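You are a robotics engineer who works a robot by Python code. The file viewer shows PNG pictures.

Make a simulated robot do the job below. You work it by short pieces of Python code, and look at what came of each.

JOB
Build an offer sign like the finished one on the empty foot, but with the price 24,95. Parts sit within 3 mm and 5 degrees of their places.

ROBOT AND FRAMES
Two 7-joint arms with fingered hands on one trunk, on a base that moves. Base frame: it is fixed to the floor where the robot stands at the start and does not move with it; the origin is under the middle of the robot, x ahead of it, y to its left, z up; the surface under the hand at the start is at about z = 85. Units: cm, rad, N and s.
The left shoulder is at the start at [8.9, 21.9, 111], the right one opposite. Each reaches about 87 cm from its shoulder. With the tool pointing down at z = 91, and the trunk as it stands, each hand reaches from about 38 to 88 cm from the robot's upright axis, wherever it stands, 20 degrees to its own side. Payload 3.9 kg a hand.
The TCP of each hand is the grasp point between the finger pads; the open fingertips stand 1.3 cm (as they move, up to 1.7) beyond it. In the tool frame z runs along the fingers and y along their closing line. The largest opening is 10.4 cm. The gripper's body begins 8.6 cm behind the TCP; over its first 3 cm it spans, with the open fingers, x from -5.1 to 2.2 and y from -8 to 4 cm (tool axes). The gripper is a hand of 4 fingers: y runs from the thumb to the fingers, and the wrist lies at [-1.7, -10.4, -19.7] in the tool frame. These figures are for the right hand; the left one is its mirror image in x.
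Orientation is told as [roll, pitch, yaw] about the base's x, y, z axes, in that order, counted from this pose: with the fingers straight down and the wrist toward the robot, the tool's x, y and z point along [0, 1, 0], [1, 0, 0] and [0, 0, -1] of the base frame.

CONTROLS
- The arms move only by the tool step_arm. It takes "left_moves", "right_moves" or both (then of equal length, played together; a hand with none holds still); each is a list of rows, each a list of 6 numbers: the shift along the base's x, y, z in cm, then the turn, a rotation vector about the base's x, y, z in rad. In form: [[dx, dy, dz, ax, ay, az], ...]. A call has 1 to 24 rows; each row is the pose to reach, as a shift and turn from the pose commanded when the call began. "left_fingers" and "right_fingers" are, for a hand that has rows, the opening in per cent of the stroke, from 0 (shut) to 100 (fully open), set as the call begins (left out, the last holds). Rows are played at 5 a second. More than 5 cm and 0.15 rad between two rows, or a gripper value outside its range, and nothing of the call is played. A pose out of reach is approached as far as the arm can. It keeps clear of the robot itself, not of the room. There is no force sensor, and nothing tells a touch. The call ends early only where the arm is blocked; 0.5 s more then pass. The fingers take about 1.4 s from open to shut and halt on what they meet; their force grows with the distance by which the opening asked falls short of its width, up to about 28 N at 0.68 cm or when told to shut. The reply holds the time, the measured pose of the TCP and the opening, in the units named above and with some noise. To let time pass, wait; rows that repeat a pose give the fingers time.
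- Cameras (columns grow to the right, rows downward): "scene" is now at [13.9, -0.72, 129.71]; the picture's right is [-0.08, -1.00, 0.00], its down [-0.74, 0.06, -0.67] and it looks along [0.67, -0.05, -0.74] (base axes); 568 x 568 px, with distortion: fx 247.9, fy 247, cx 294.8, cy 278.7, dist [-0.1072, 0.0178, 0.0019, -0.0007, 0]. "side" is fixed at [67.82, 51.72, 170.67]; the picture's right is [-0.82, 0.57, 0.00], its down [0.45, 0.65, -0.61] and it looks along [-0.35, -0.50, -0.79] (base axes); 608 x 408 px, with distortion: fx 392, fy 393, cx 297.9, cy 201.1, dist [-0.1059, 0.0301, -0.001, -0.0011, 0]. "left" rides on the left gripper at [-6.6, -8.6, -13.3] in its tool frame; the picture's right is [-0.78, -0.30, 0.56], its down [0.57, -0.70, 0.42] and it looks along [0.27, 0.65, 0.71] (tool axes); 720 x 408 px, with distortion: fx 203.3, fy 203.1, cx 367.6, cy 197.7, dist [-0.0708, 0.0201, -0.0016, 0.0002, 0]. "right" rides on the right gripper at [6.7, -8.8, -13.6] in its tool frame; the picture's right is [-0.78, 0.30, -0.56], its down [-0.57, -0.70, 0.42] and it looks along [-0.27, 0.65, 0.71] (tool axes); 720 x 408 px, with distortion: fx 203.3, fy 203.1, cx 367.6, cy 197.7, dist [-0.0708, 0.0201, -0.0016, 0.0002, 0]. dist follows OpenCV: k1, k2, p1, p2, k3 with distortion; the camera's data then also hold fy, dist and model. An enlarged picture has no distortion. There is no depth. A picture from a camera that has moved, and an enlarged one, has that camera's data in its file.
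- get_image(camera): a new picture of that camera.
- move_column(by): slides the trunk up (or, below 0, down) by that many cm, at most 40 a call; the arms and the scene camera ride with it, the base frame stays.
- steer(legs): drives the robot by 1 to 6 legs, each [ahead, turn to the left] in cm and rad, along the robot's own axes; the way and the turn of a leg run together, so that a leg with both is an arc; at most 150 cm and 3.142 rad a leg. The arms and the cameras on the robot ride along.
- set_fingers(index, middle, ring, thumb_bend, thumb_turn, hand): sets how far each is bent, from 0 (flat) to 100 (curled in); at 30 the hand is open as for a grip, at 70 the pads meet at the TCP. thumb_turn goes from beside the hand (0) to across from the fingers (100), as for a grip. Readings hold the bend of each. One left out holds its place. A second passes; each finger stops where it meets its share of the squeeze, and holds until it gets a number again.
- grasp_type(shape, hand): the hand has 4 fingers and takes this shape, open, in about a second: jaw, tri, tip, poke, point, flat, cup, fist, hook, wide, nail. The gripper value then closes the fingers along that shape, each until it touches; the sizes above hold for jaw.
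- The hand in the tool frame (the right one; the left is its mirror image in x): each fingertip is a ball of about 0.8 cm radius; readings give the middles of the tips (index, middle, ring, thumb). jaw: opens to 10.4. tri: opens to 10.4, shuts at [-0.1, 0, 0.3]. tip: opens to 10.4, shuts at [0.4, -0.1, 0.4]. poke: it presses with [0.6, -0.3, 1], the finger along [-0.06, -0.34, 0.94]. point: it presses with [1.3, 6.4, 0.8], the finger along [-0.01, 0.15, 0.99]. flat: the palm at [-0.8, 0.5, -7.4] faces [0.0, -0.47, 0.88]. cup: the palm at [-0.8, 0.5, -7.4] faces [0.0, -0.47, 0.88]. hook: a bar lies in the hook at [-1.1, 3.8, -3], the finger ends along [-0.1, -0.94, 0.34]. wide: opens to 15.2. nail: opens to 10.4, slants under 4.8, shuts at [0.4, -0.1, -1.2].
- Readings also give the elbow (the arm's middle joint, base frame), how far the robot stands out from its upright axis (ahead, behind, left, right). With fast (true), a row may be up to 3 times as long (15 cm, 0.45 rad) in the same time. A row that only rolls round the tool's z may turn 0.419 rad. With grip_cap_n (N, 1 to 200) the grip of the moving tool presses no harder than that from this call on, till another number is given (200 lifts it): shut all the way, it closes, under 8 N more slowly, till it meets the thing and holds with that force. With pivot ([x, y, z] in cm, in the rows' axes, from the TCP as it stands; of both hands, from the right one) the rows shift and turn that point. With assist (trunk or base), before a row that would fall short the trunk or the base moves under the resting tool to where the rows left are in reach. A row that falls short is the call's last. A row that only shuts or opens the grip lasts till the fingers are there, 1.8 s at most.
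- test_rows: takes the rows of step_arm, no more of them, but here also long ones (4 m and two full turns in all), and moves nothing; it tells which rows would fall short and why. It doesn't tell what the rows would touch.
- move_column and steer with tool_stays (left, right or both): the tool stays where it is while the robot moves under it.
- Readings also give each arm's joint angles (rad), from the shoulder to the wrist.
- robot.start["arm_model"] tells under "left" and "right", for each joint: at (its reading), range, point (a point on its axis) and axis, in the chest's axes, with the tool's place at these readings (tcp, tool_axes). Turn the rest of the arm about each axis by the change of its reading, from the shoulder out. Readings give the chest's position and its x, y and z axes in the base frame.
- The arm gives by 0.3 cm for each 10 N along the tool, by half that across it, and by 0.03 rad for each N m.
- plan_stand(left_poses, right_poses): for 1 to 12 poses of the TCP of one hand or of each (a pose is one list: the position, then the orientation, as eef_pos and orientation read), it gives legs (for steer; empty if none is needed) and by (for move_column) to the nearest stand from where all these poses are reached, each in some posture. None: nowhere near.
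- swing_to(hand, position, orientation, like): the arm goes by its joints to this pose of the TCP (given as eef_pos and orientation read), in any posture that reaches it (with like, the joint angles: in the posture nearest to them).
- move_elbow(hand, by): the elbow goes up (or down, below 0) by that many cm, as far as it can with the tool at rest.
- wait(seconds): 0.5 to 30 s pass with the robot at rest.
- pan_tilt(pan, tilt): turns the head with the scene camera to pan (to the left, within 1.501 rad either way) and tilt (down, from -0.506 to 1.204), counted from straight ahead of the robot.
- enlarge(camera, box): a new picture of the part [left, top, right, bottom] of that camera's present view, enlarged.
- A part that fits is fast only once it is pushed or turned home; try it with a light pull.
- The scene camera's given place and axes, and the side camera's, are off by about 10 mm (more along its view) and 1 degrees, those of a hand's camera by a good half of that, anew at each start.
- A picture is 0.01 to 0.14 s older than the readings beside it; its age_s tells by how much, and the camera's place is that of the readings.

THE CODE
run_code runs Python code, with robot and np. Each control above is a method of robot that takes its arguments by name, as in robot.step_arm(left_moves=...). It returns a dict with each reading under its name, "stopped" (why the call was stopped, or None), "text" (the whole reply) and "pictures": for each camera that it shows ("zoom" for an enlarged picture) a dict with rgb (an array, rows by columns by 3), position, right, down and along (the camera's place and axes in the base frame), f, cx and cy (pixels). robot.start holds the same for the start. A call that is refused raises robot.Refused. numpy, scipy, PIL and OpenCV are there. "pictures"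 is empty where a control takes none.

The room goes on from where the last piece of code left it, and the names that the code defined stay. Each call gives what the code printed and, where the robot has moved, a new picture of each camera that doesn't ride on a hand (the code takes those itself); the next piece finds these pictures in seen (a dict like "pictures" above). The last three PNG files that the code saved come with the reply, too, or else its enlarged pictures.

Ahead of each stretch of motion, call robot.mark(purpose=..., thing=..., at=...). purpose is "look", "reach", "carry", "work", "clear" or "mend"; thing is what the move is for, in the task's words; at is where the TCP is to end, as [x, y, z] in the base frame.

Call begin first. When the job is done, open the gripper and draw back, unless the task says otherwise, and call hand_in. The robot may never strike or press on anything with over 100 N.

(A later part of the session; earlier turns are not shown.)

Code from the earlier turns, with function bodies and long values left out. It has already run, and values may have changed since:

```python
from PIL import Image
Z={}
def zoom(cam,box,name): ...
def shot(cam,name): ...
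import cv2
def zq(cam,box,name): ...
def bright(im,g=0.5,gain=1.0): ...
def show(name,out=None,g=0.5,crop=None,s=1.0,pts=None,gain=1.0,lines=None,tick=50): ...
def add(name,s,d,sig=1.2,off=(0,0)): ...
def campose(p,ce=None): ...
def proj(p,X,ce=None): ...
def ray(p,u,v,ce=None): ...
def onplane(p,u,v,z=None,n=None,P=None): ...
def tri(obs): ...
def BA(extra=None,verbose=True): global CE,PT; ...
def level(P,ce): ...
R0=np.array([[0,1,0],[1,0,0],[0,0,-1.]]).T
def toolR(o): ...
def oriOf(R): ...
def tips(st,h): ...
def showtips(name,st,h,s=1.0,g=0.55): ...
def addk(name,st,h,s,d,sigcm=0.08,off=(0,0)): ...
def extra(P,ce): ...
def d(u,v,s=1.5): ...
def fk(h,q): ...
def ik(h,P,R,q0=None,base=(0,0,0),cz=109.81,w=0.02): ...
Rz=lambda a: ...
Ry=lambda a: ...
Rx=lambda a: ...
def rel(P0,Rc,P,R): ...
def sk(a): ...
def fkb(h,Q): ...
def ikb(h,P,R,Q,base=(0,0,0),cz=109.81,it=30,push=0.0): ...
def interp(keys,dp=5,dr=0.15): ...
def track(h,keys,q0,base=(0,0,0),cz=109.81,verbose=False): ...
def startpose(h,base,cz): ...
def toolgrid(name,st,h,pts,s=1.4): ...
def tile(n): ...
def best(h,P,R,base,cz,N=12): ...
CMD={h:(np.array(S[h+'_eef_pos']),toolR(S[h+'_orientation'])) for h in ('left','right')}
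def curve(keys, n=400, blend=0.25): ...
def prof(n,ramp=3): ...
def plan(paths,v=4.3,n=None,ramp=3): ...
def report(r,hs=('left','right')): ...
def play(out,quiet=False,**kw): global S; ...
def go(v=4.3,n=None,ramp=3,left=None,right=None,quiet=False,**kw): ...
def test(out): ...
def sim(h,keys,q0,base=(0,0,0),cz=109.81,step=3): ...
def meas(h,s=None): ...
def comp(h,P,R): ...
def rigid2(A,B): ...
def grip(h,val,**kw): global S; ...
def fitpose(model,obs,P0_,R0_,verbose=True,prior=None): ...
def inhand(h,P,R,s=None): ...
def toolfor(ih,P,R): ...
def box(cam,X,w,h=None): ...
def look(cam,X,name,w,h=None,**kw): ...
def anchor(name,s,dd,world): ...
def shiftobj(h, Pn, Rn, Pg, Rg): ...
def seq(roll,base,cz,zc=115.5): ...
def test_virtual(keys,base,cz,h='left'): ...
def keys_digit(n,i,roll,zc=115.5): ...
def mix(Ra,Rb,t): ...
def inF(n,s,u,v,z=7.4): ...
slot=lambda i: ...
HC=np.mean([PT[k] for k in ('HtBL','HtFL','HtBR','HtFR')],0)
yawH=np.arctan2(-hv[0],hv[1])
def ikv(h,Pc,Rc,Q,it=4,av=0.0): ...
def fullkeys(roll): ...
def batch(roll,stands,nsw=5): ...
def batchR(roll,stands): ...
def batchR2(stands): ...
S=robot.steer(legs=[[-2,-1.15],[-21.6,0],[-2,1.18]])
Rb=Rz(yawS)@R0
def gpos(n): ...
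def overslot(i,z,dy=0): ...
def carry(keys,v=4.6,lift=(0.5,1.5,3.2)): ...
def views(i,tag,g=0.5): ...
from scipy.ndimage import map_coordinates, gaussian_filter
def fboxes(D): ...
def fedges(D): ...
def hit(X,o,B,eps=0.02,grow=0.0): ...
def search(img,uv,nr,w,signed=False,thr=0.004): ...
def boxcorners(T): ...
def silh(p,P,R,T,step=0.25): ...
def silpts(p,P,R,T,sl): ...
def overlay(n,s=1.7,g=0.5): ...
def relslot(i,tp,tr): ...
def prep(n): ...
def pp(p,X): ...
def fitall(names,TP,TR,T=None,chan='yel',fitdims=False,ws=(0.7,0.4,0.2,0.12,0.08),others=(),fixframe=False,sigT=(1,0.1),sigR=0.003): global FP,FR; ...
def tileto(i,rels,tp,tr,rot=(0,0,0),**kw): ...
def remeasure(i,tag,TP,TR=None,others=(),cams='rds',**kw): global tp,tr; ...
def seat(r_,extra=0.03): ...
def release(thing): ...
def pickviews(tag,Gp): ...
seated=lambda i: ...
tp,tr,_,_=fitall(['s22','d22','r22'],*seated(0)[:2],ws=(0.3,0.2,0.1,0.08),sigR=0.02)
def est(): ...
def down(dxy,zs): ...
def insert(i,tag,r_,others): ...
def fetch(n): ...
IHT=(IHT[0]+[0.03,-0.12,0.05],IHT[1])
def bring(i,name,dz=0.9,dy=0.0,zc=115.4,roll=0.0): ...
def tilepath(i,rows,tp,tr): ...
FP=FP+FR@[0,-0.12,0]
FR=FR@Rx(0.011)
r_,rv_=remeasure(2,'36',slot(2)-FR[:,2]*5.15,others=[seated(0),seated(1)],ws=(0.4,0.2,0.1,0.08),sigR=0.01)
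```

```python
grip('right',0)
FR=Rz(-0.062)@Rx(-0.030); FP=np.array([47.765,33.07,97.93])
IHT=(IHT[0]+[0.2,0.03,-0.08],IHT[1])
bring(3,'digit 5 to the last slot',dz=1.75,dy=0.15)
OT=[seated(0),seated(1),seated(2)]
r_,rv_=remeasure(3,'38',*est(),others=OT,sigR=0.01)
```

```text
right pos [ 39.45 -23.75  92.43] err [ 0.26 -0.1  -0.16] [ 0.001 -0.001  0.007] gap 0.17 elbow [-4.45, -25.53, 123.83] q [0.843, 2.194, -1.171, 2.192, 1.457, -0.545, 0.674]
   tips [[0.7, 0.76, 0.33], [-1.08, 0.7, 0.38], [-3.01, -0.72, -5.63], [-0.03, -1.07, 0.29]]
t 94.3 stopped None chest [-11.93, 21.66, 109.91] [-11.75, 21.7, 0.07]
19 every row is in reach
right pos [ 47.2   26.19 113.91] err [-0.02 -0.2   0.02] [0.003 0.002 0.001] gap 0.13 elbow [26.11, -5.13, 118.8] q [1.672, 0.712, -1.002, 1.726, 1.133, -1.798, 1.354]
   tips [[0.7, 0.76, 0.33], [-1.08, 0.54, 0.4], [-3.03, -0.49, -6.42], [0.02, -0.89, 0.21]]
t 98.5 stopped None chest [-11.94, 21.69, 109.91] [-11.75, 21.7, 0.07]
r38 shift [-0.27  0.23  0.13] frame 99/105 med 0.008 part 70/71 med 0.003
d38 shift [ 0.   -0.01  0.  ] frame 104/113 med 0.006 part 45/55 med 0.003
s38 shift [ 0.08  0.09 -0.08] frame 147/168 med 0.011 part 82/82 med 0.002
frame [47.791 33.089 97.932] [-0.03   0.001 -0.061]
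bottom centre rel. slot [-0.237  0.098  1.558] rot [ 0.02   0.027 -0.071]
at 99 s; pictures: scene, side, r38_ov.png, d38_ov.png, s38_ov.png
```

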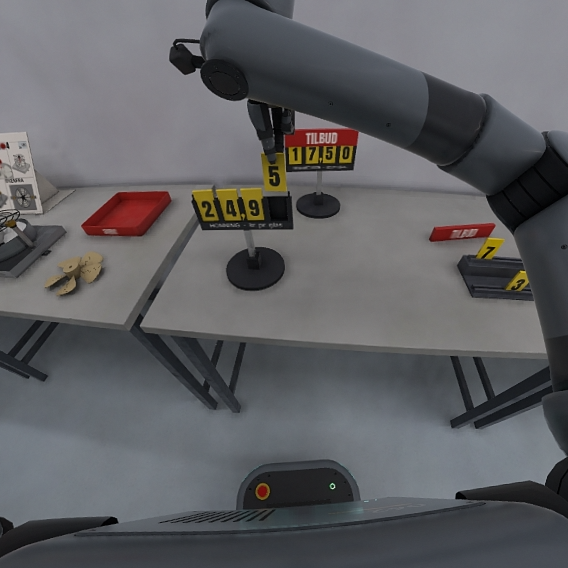

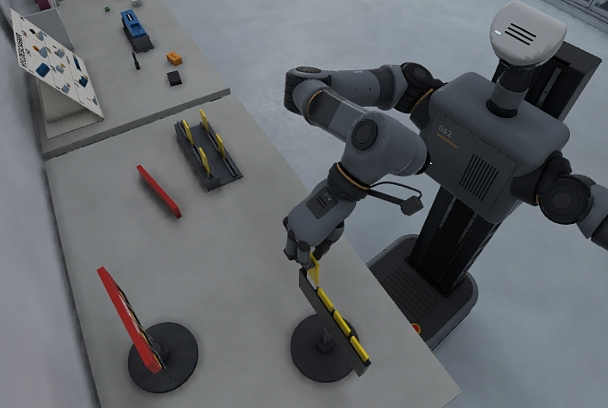

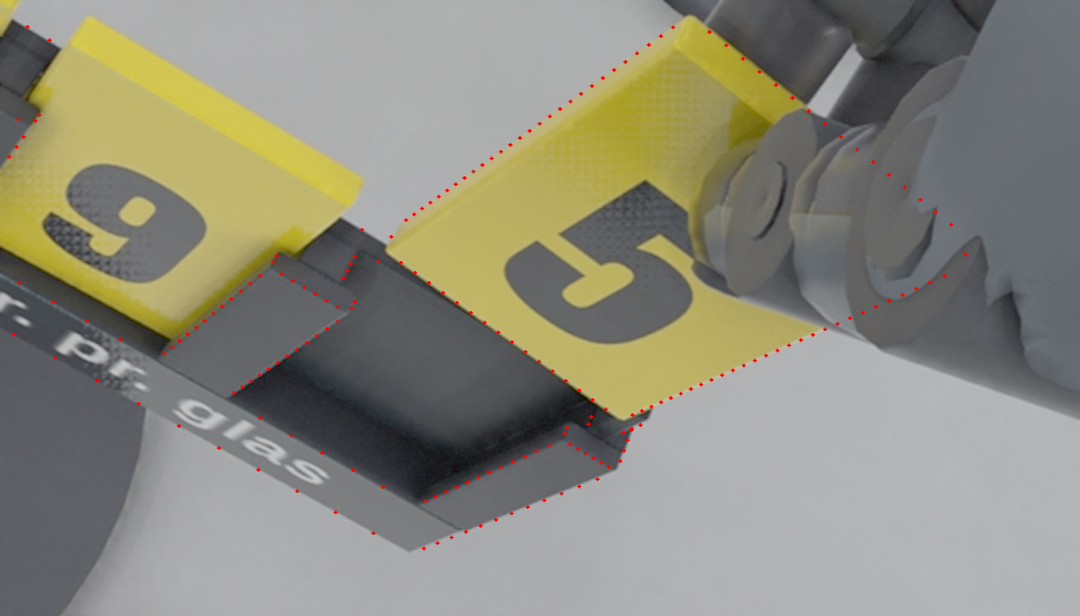

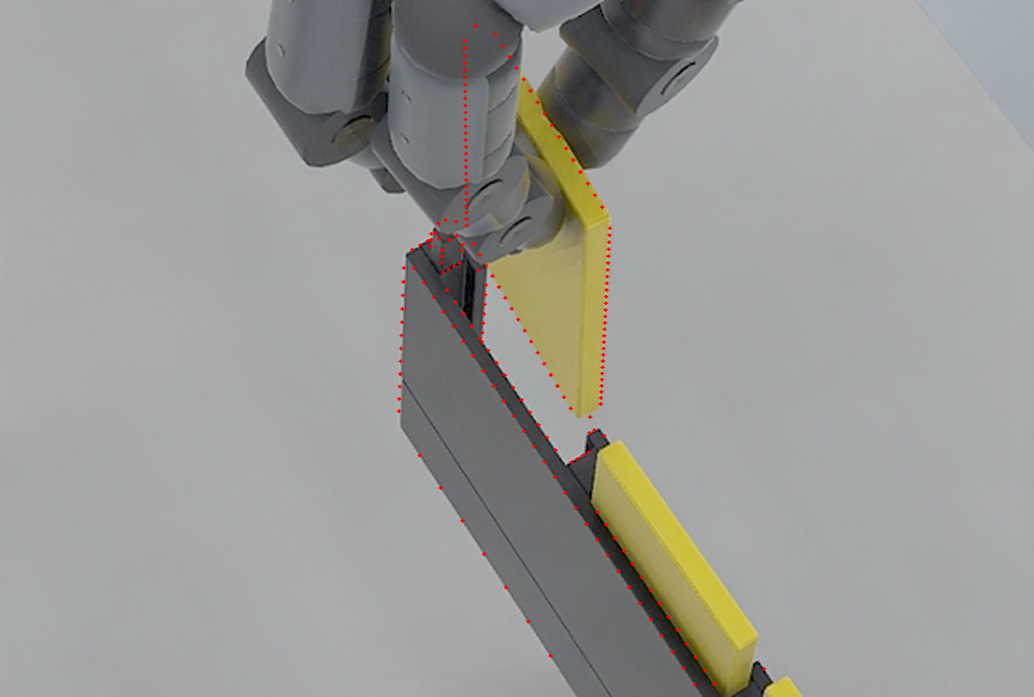

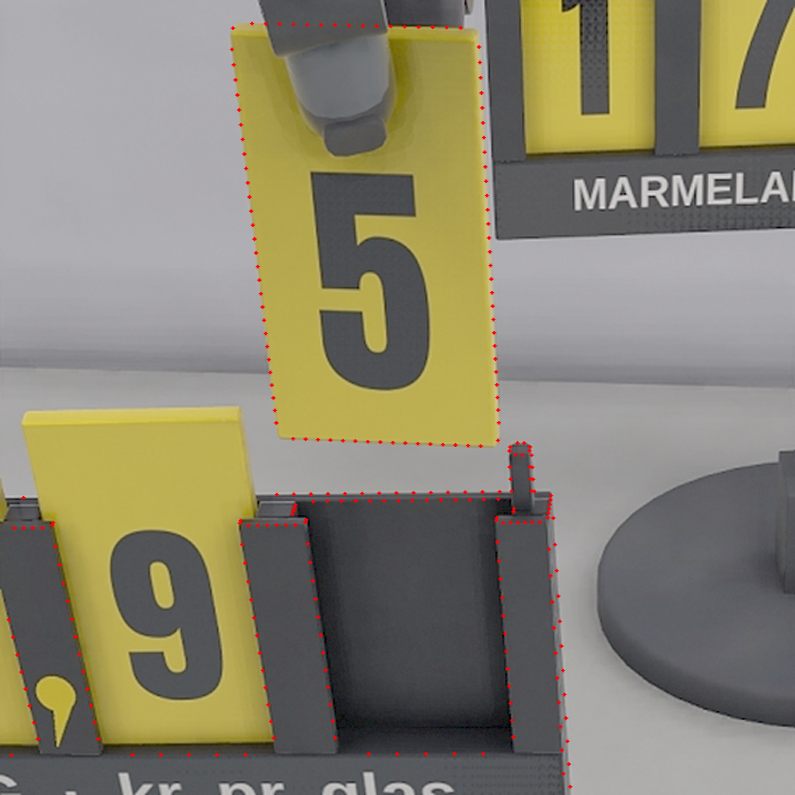

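```python
tileto(3,[(0,0.32,1.2),(0,0.25,0.6),(0,-0.15,0.33)],tp,tr,rot=(0.025,0,0),n=6)
r_,rv_=remeasure(3,'39',slot(3)+FR@[0,-0.1,0.33],FR@Rx(0.02),others=OT,ws=(0.4,0.2,0.1,0.08),sigR=0.01)
```

```text
right pos [ 47.23  26.01 112.53] err [-0.02 -0.06 -0.14] [ 0.001 -0.003  0.004] gap 0.13 elbow [25.84, -6.34, 118.04] q [1.635, 0.761, -1.016, 1.801, 1.11, -1.724, 1.321]
   tips [[0.7, 0.76, 0.33], [-1.08, 0.54, 0.4], [-3.03, -0.49, -6.42], [0.02, -0.89, 0.21]]
t 100.2 stopped None chest [-11.94, 21.7, 109.92] [-11.75, 21.7, 0.07]
r39 shift [-0.18  0.1   0.12] frame 100/105 med 0.008 part 70/71 med 0.005
d39 shift [ 0. -0.  0.] frame 73/73 med 0.005 part 47/56 med 0.004
s39 shift [ 0.05  0.06 -0.07] frame 113/146 med 0.011 part 77/78 med 0.002
frame [47.798 33.062 97.934] [-0.027  0.    -0.063]
bottom centre rel. slot [ 0.106 -0.025  0.273] rot [ 0.022 -0.004  0.004]
at 100 s; pictures: scene, side, r39_ov.png, d39_ov.png, s39_ov.png
```

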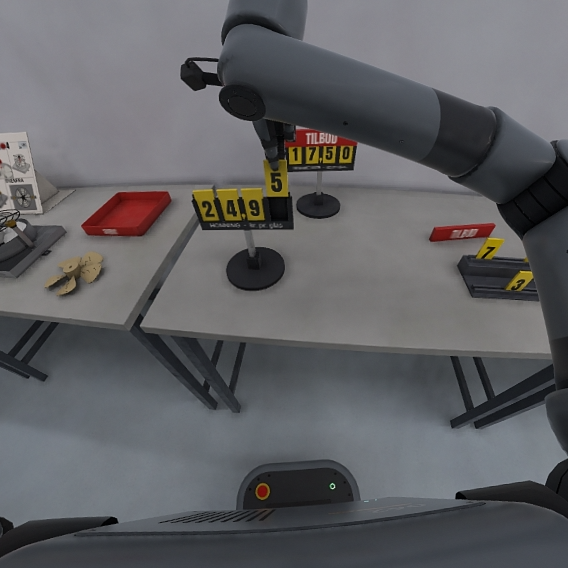

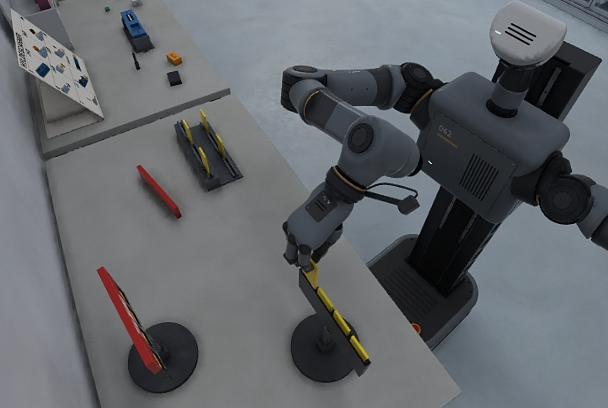

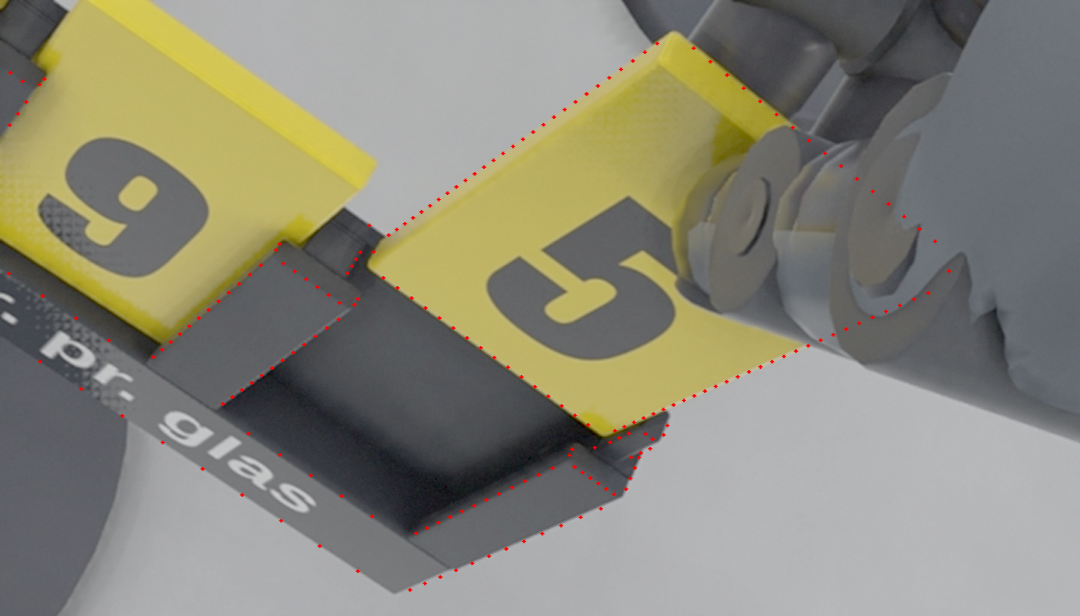

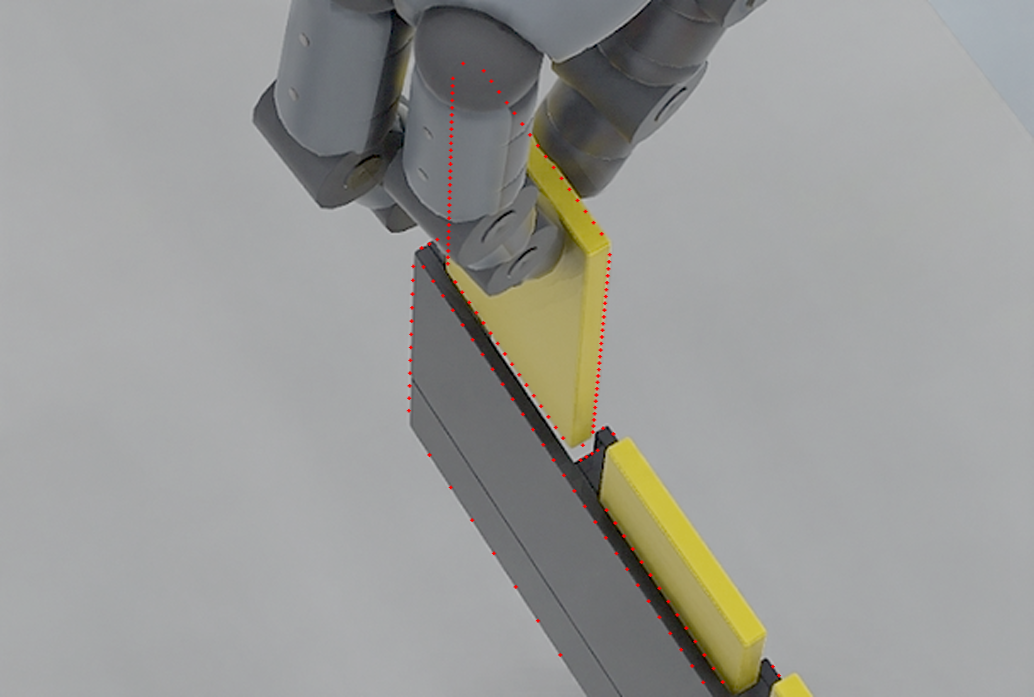

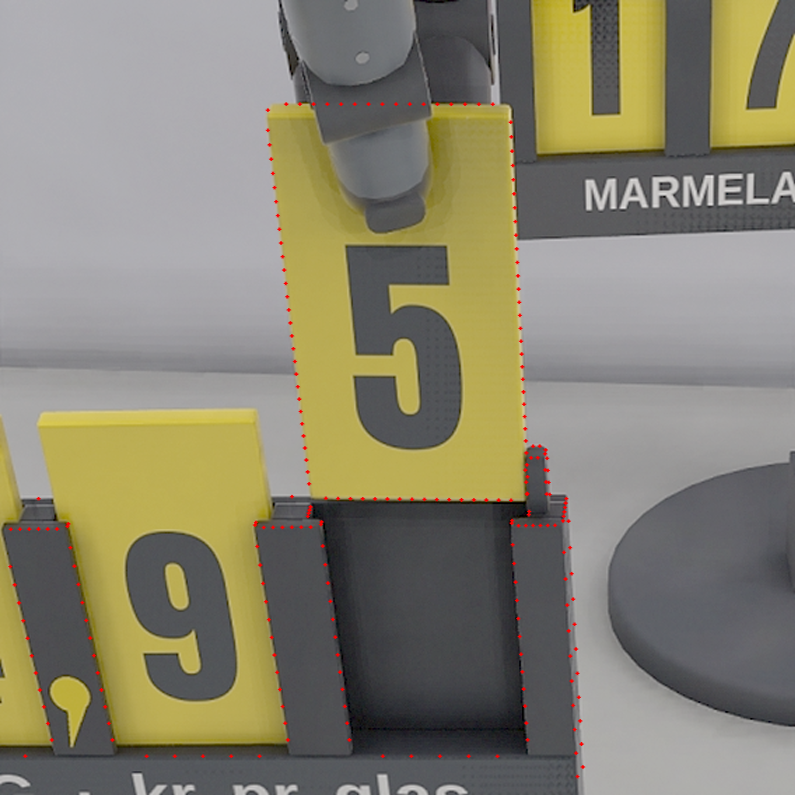

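```python
P,R=CMD['right']
play({'right':[(P+FR@np.array(v),R) for v in ([-0.11,-0.05,-0.03],[-0.115,-0.08,-0.15],[-0.115,-0.1,-0.3],[-0.115,-0.1,-0.5],[-0.115,-0.1,-0.75])]})
r_,rv_=remeasure(3,'40',slot(3)+FR@[0,-0.05,-0.45],FR@Rx(0.02),others=OT,ws=(0.4,0.2,0.1,0.08),sigR=0.01)
```

```text
right pos [ 47.17  25.96 111.86] err [ 0.04  0.   -0.06] [ 0.001 -0.004  0.003] gap 0.05 elbow [25.73, -6.88, 117.83] q [1.623, 0.764, -1.019, 1.817, 1.101, -1.721, 1.33]
   tips [[0.7, 0.76, 0.33], [-1.08, 0.54, 0.4], [-3.03, -0.49, -6.42], [0.0, -0.95, 0.36]]
t 101.5 stopped None chest [-11.93, 21.7, 109.92] [-11.75, 21.7, 0.07]
r40 shift [-0.17  0.15  0.  ] frame 95/98 med 0.011 part 68/68 med 0.004
d40 shift [ 0. -0.  0.] frame 83/84 med 0.006 part 54/55 med 0.006
s40 shift [ 0.06  0.07 -0.08] frame 116/142 med 0.010 part 72/72 med 0.002
frame [47.79  33.005 97.935] [-0.022  0.001 -0.063]
bottom centre rel. slot [-0.046 -0.017 -0.364] rot [ 0.016 -0.007  0.007]
at 102 s; pictures: scene, side, r40_ov.png, d40_ov.png, s40_ov.png
```

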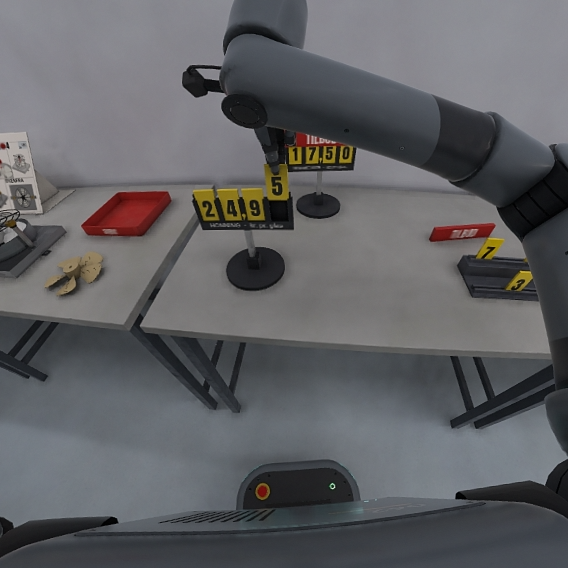

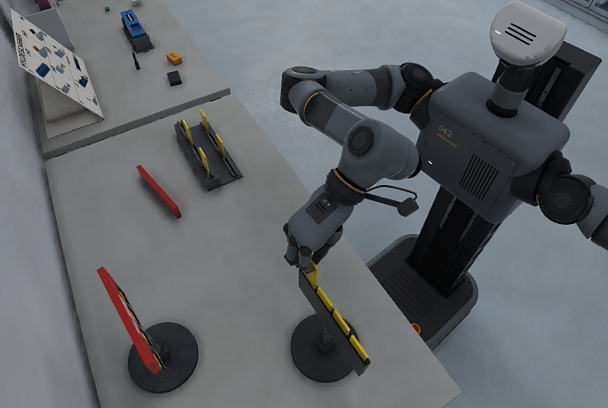

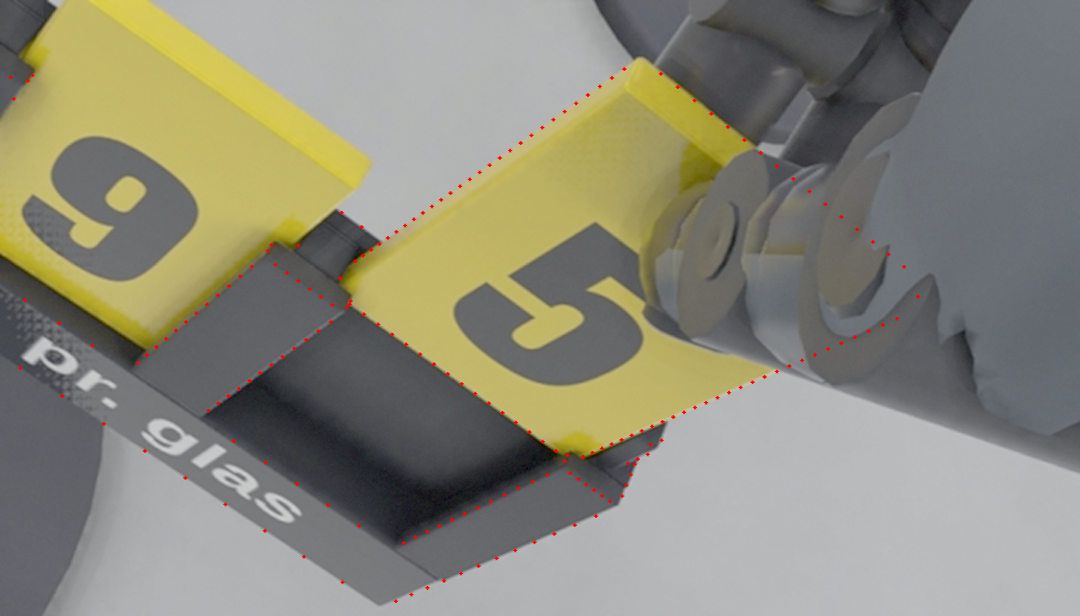

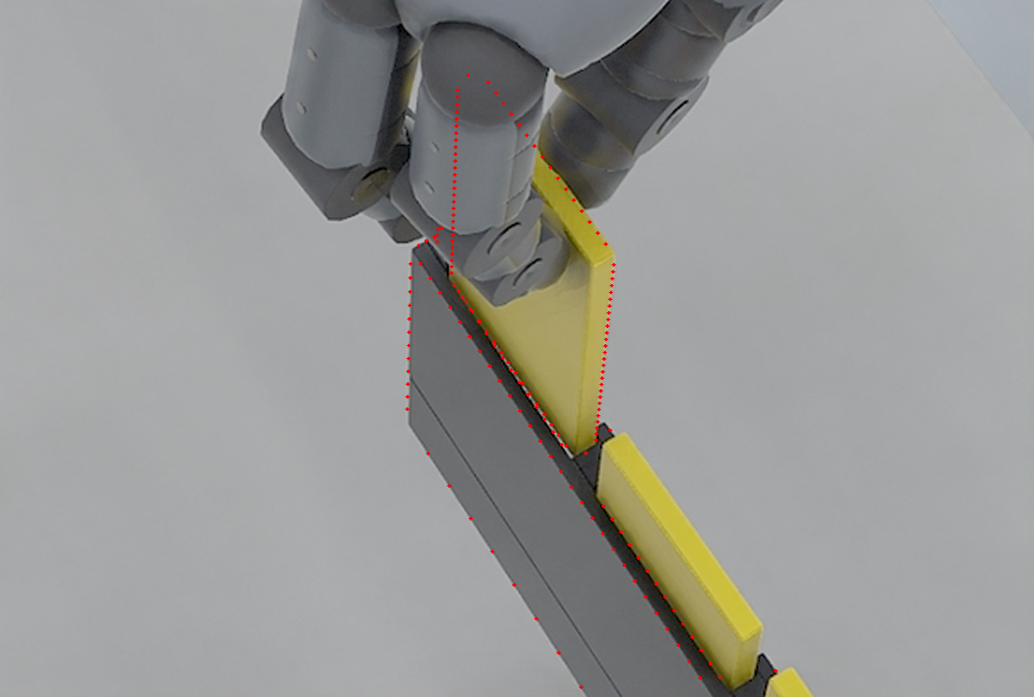

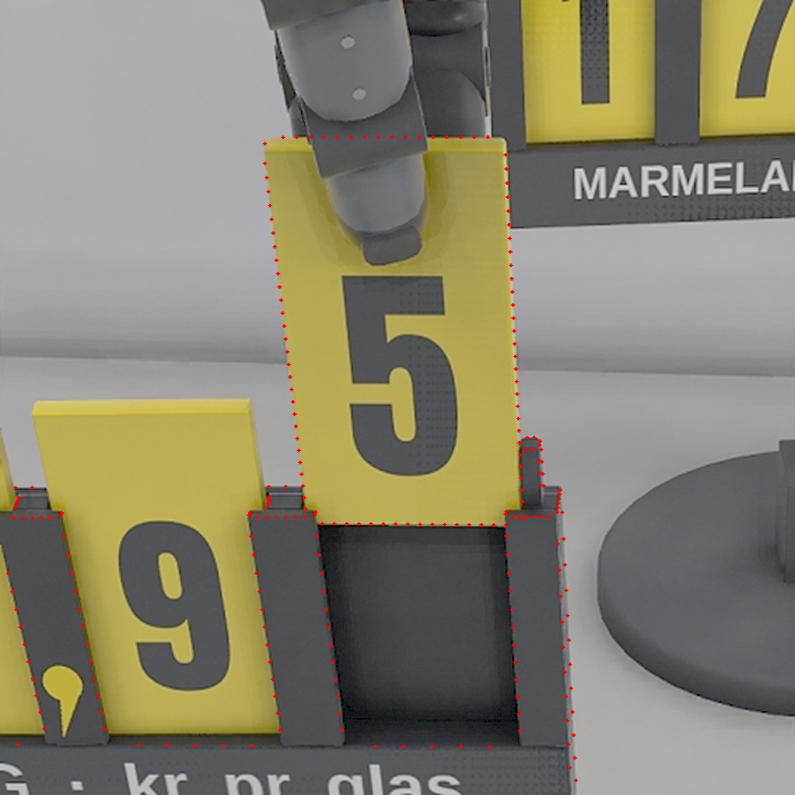

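```python
FPu,FRu=np.array([47.775,32.76,97.915]),Rz(-0.063)
goal=FPu+FRu@[0,-7.54,2.2-0.02]
Pg,Rg=shiftobj('right',tp,tr,goal,FRu); P,R=CMD['right']
play({'right':[(P+(Pg-P)*u,mix(R,Rg,u)) for u in (0.08,0.25,0.47,0.69,0.87,0.97,1.0)]})
FP,FR=FPu.copy(),FRu.copy(); OT=[seated(0),seated(1),seated(2)]
r_,rv_=remeasure(3,'41',slot(3)-FR[:,2]*5.15,others=OT,ws=(0.4,0.2,0.1,0.08),sigR=0.01)
```

```text
right pos [ 47.3   25.29 106.96] err [ 0.11 -0.2   0.07] [ 0.002 -0.002  0.001] gap 0.05 elbow [25.74, -8.14, 115.22] q [1.524, 0.787, -1.058, 1.89, 1.03, -1.674, 1.382]
   tips [[0.7, 0.76, 0.33], [-1.08, 0.54, 0.4], [-3.03, -0.49, -6.42], [0.0, -0.95, 0.36]]
t 103.2 stopped None chest [-11.94, 21.7, 109.92] [-11.75, 21.7, 0.07]
r41 shift [-0.1   0.19  0.15] frame 73/78 med 0.012 part 30/31 med 0.004
d41 shift [ 0.   -0.01  0.  ] frame 43/50 med 0.008 part 16/18 med 0.003
s41 shift [ 0.05  0.09 -0.06] frame 115/142 med 0.009 part 34/34 med 0.006
frame [47.788 32.698 97.918] [ 0.006 -0.    -0.064]
bottom centre rel. slot [ 0.026 -0.038 -5.166] rot [-0.     0.001 -0.004]
at 103 s; pictures: scene, side, r41_ov.png, d41_ov.png, s41_ov.png
```

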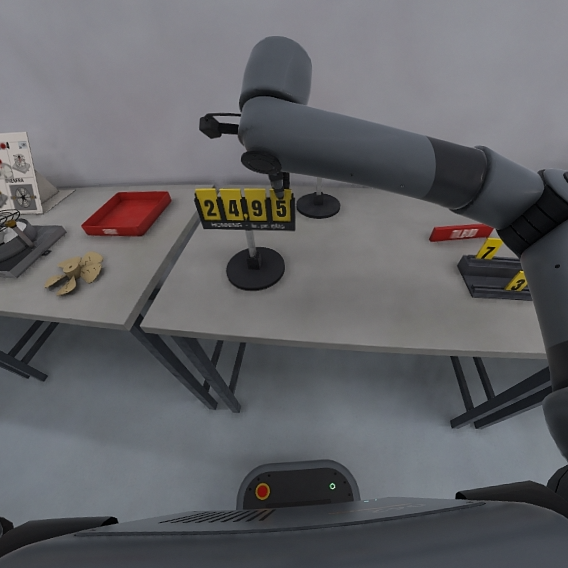

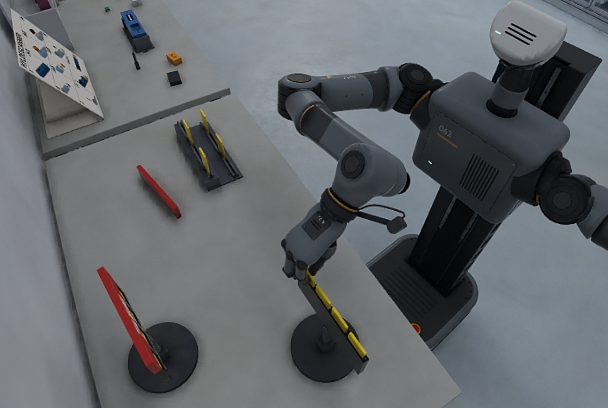

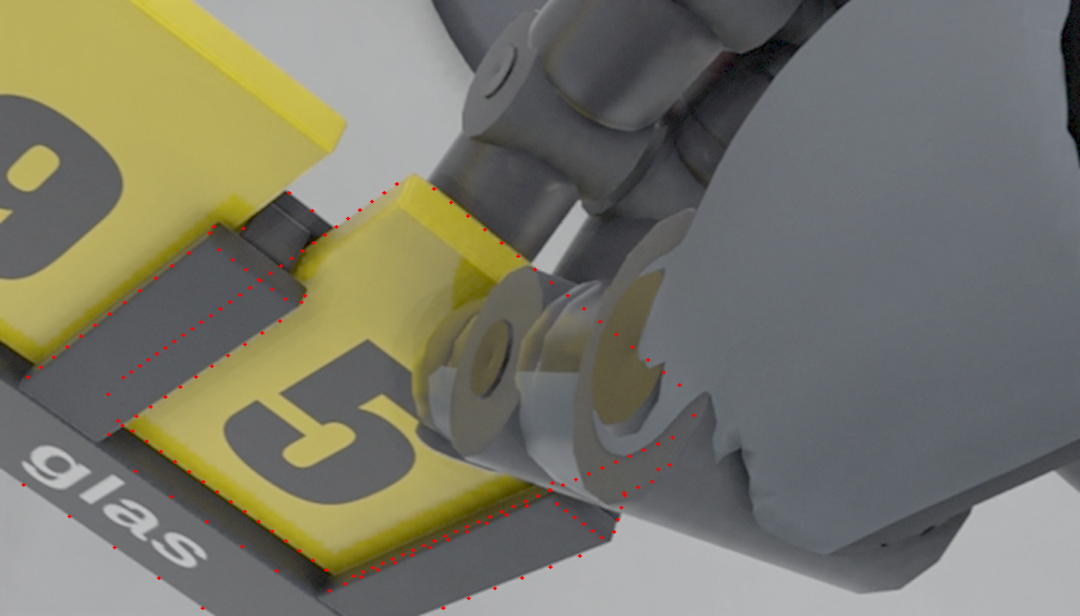

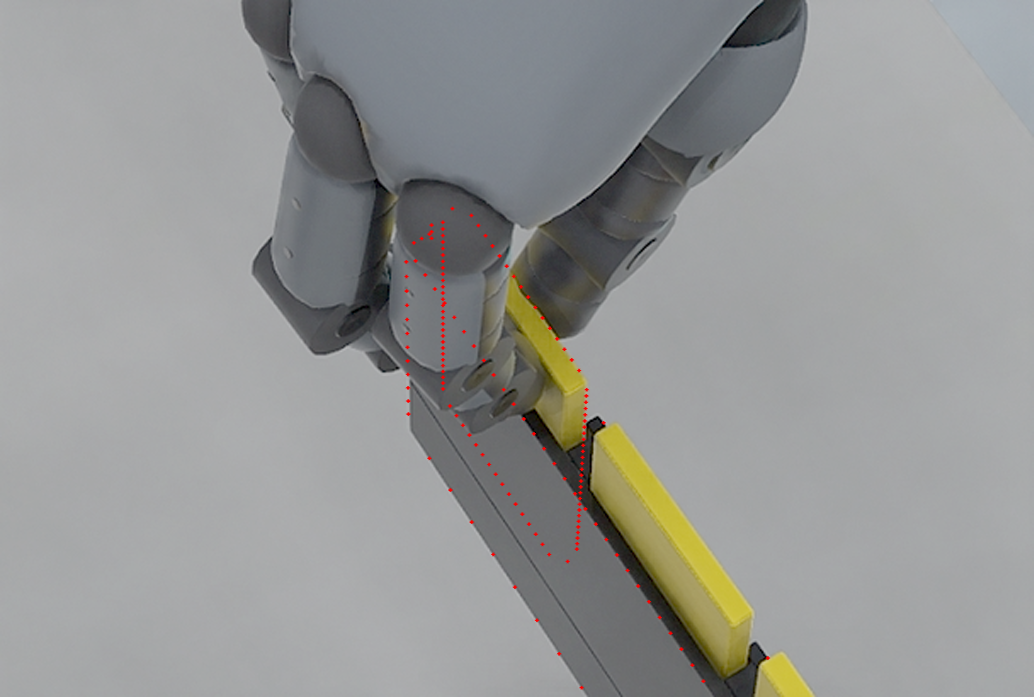

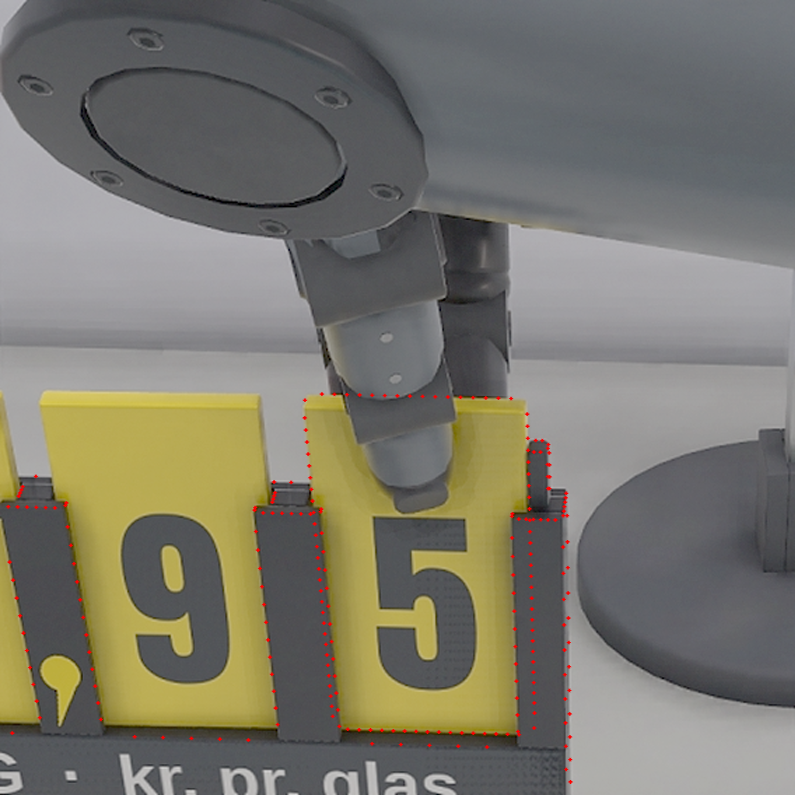

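```python
robot.mark(purpose='clear',thing='digit 5 in its slot',at=[float(x) for x in CMD['right'][0]+[0,0,3]]); grip('right',32)
Rh=Rz(yawH)@R0; Gh=HC+Rz(yawH)@[0.08,0.1,-0.8]
robot.mark(purpose='reach',thing='red TILBUD header',at=[float(x) for x in Gh])
P,R=CMD['right']
out=carry([(P+[0,0,6.0],Rb),([48,6,111.5],Rb),(Gh+[-0.3,1.0,9],Rh),(Gh,Rh)],v=4.6,lift=(0.9,2.8))
r=robot.test_rows(right_moves=[rel(*CMD['right'],*k) for k in out['right'][:24]]); print(len(out['right']),r['text'].split('\n')[0])
if r['text'].startswith('every'): play(out)
print(Gh)
zq('right',box('right',Gh+[0,4,0],260,150),'r42'); showtips('r42',S,'right',s=1.4)
zq('side',box('side',Gh,100,68),'d42'); showtips('d42',S,'right',s=1.5)
look('scene',FP+[0,0,5],'s42',120,120,g=0.6,s=1.5)
```

```text
right pos [ 47.29  25.28 106.94] err [ 0.1  -0.21  0.05] [0.002 0.002 0.   ] gap 3.3 elbow [25.74, -8.14, 115.22] q [1.524, 0.787, -1.058, 1.89, 1.03, -1.674, 1.382]
   tips [[0.97, 2.45, 0.39], [-1.12, 2.44, 0.4], [-3.07, -0.72, -5.41], [0.03, -2.59, 0.23]]
t 104.8 stopped None chest [-11.94, 21.69, 109.92] [-11.75, 21.7, 0.07]
19 every row is in reach
right pos [ 60.85 -26.95  88.82] err [ 0.42  0.03 -0.06] [0.003 0.    0.003] gap 3.3 elbow [16.23, -22.5, 108.15] q [0.929, 1.218, -0.763, 1.035, 1.497, -0.972, -0.134]
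   tips [[0.97, 2.45, 0.39], [-1.12, 2.44, 0.4], [-3.07, -0.72, -5.41], [0.03, -2.59, 0.23]]
t 109.1 stopped None chest [-11.92, 21.68, 110.24] [-11.75, 21.7, 0.07]
[ 60.433 -26.984  88.884]
at 109 s; pictures: scene, side, r42.png, d42.png, s42.png
```

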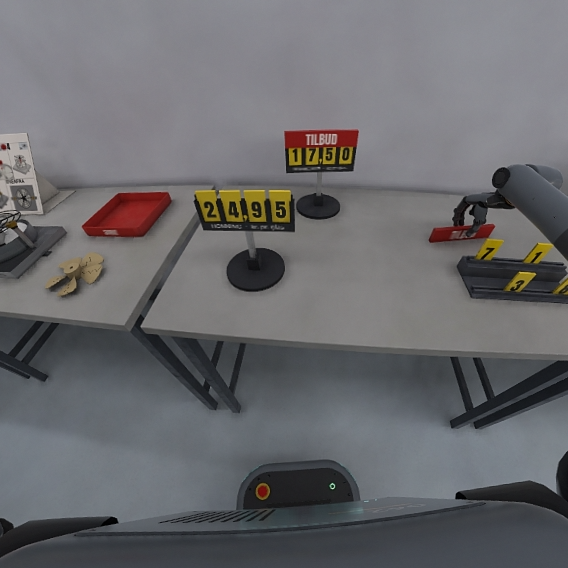

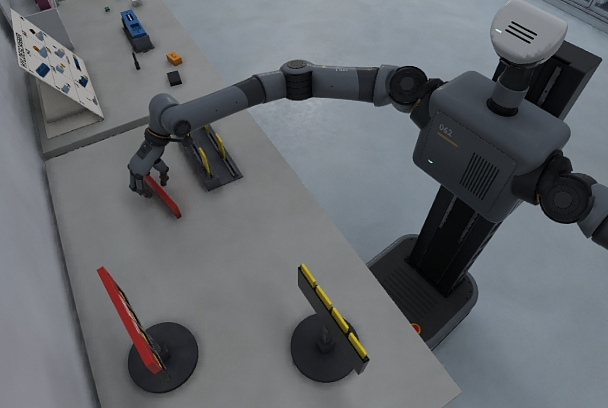

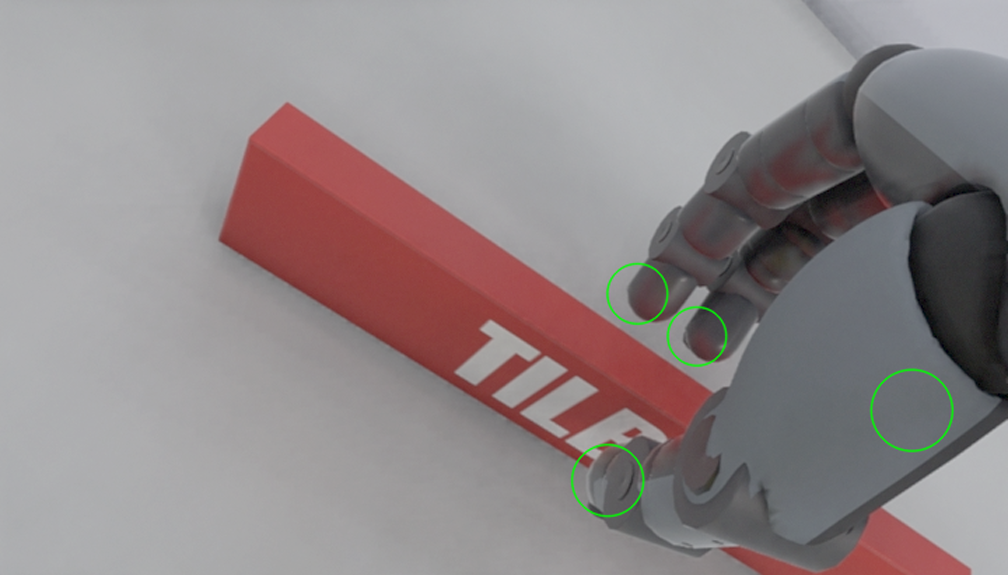

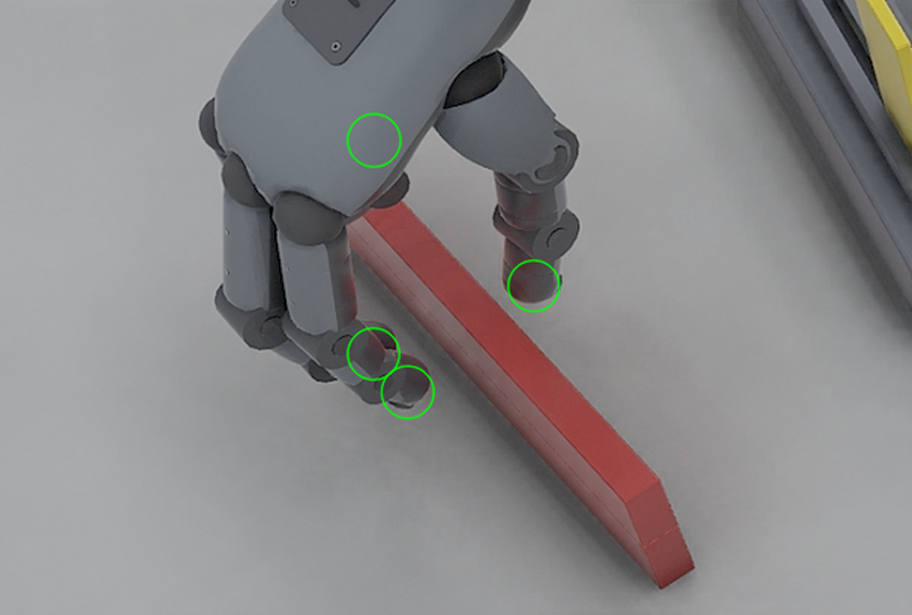

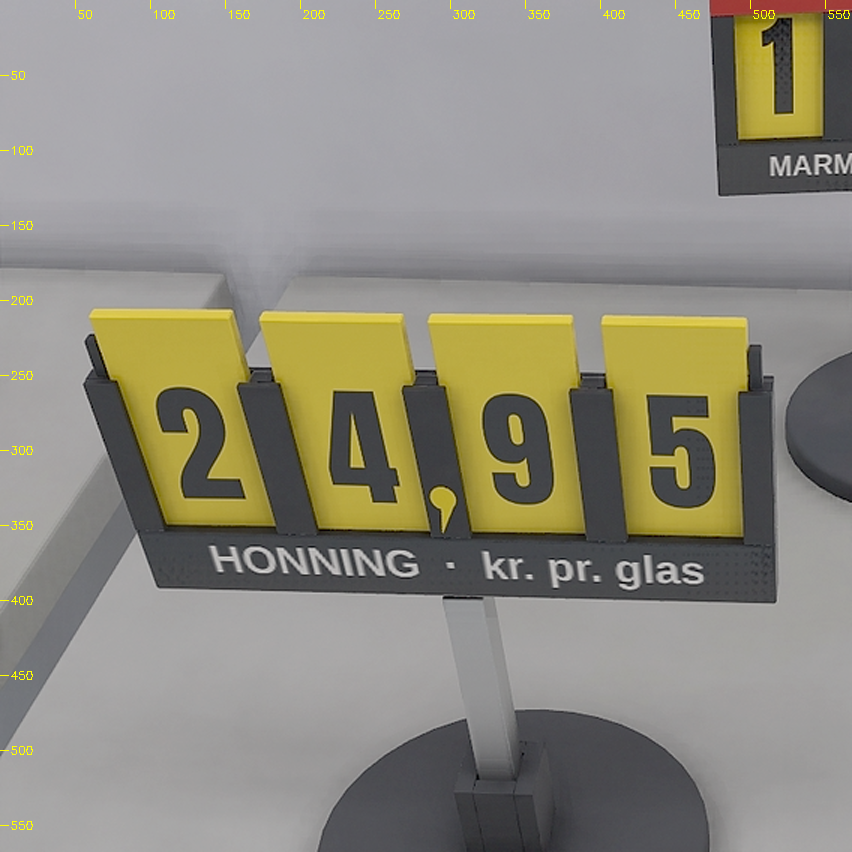

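```python
def enh(name,out,crop,s=4):
    x0,y0,x1,y1=crop; im=Z[name]['rgb'][y0:y1,x0:x1].astype(float); l=im.mean(2); hp=l-gaussian_filter(l,4)
    Image.fromarray(cv2.resize(np.clip(128+hp*12,0,255).astype(np.uint8),None,fx=s,fy=s,interpolation=cv2.INTER_CUBIC)).save(out+'.png')
HL=(PT['HtBL']+PT['HbFL'])/2
zq('side',box('side',HL,48,32),'d43'); uv=proj('d43',HL).astype(int); enh('d43','d43e',(uv[0]-90,uv[1]-100,uv[0]+90,uv[1]+100))
zq('scene',box('scene',HL,40,40),'s43'); uv=proj('s43',HL).astype(int); enh('s43','s43e',(uv[0]-110,uv[1]-110,uv[0]+110,uv[1]+110))
look('side',FP+[0,0,8],'d43t',150,120,g=0.55,s=2.4)
```

```text
at 109 s; pictures: d43e.png, s43e.png, d43t.png
```

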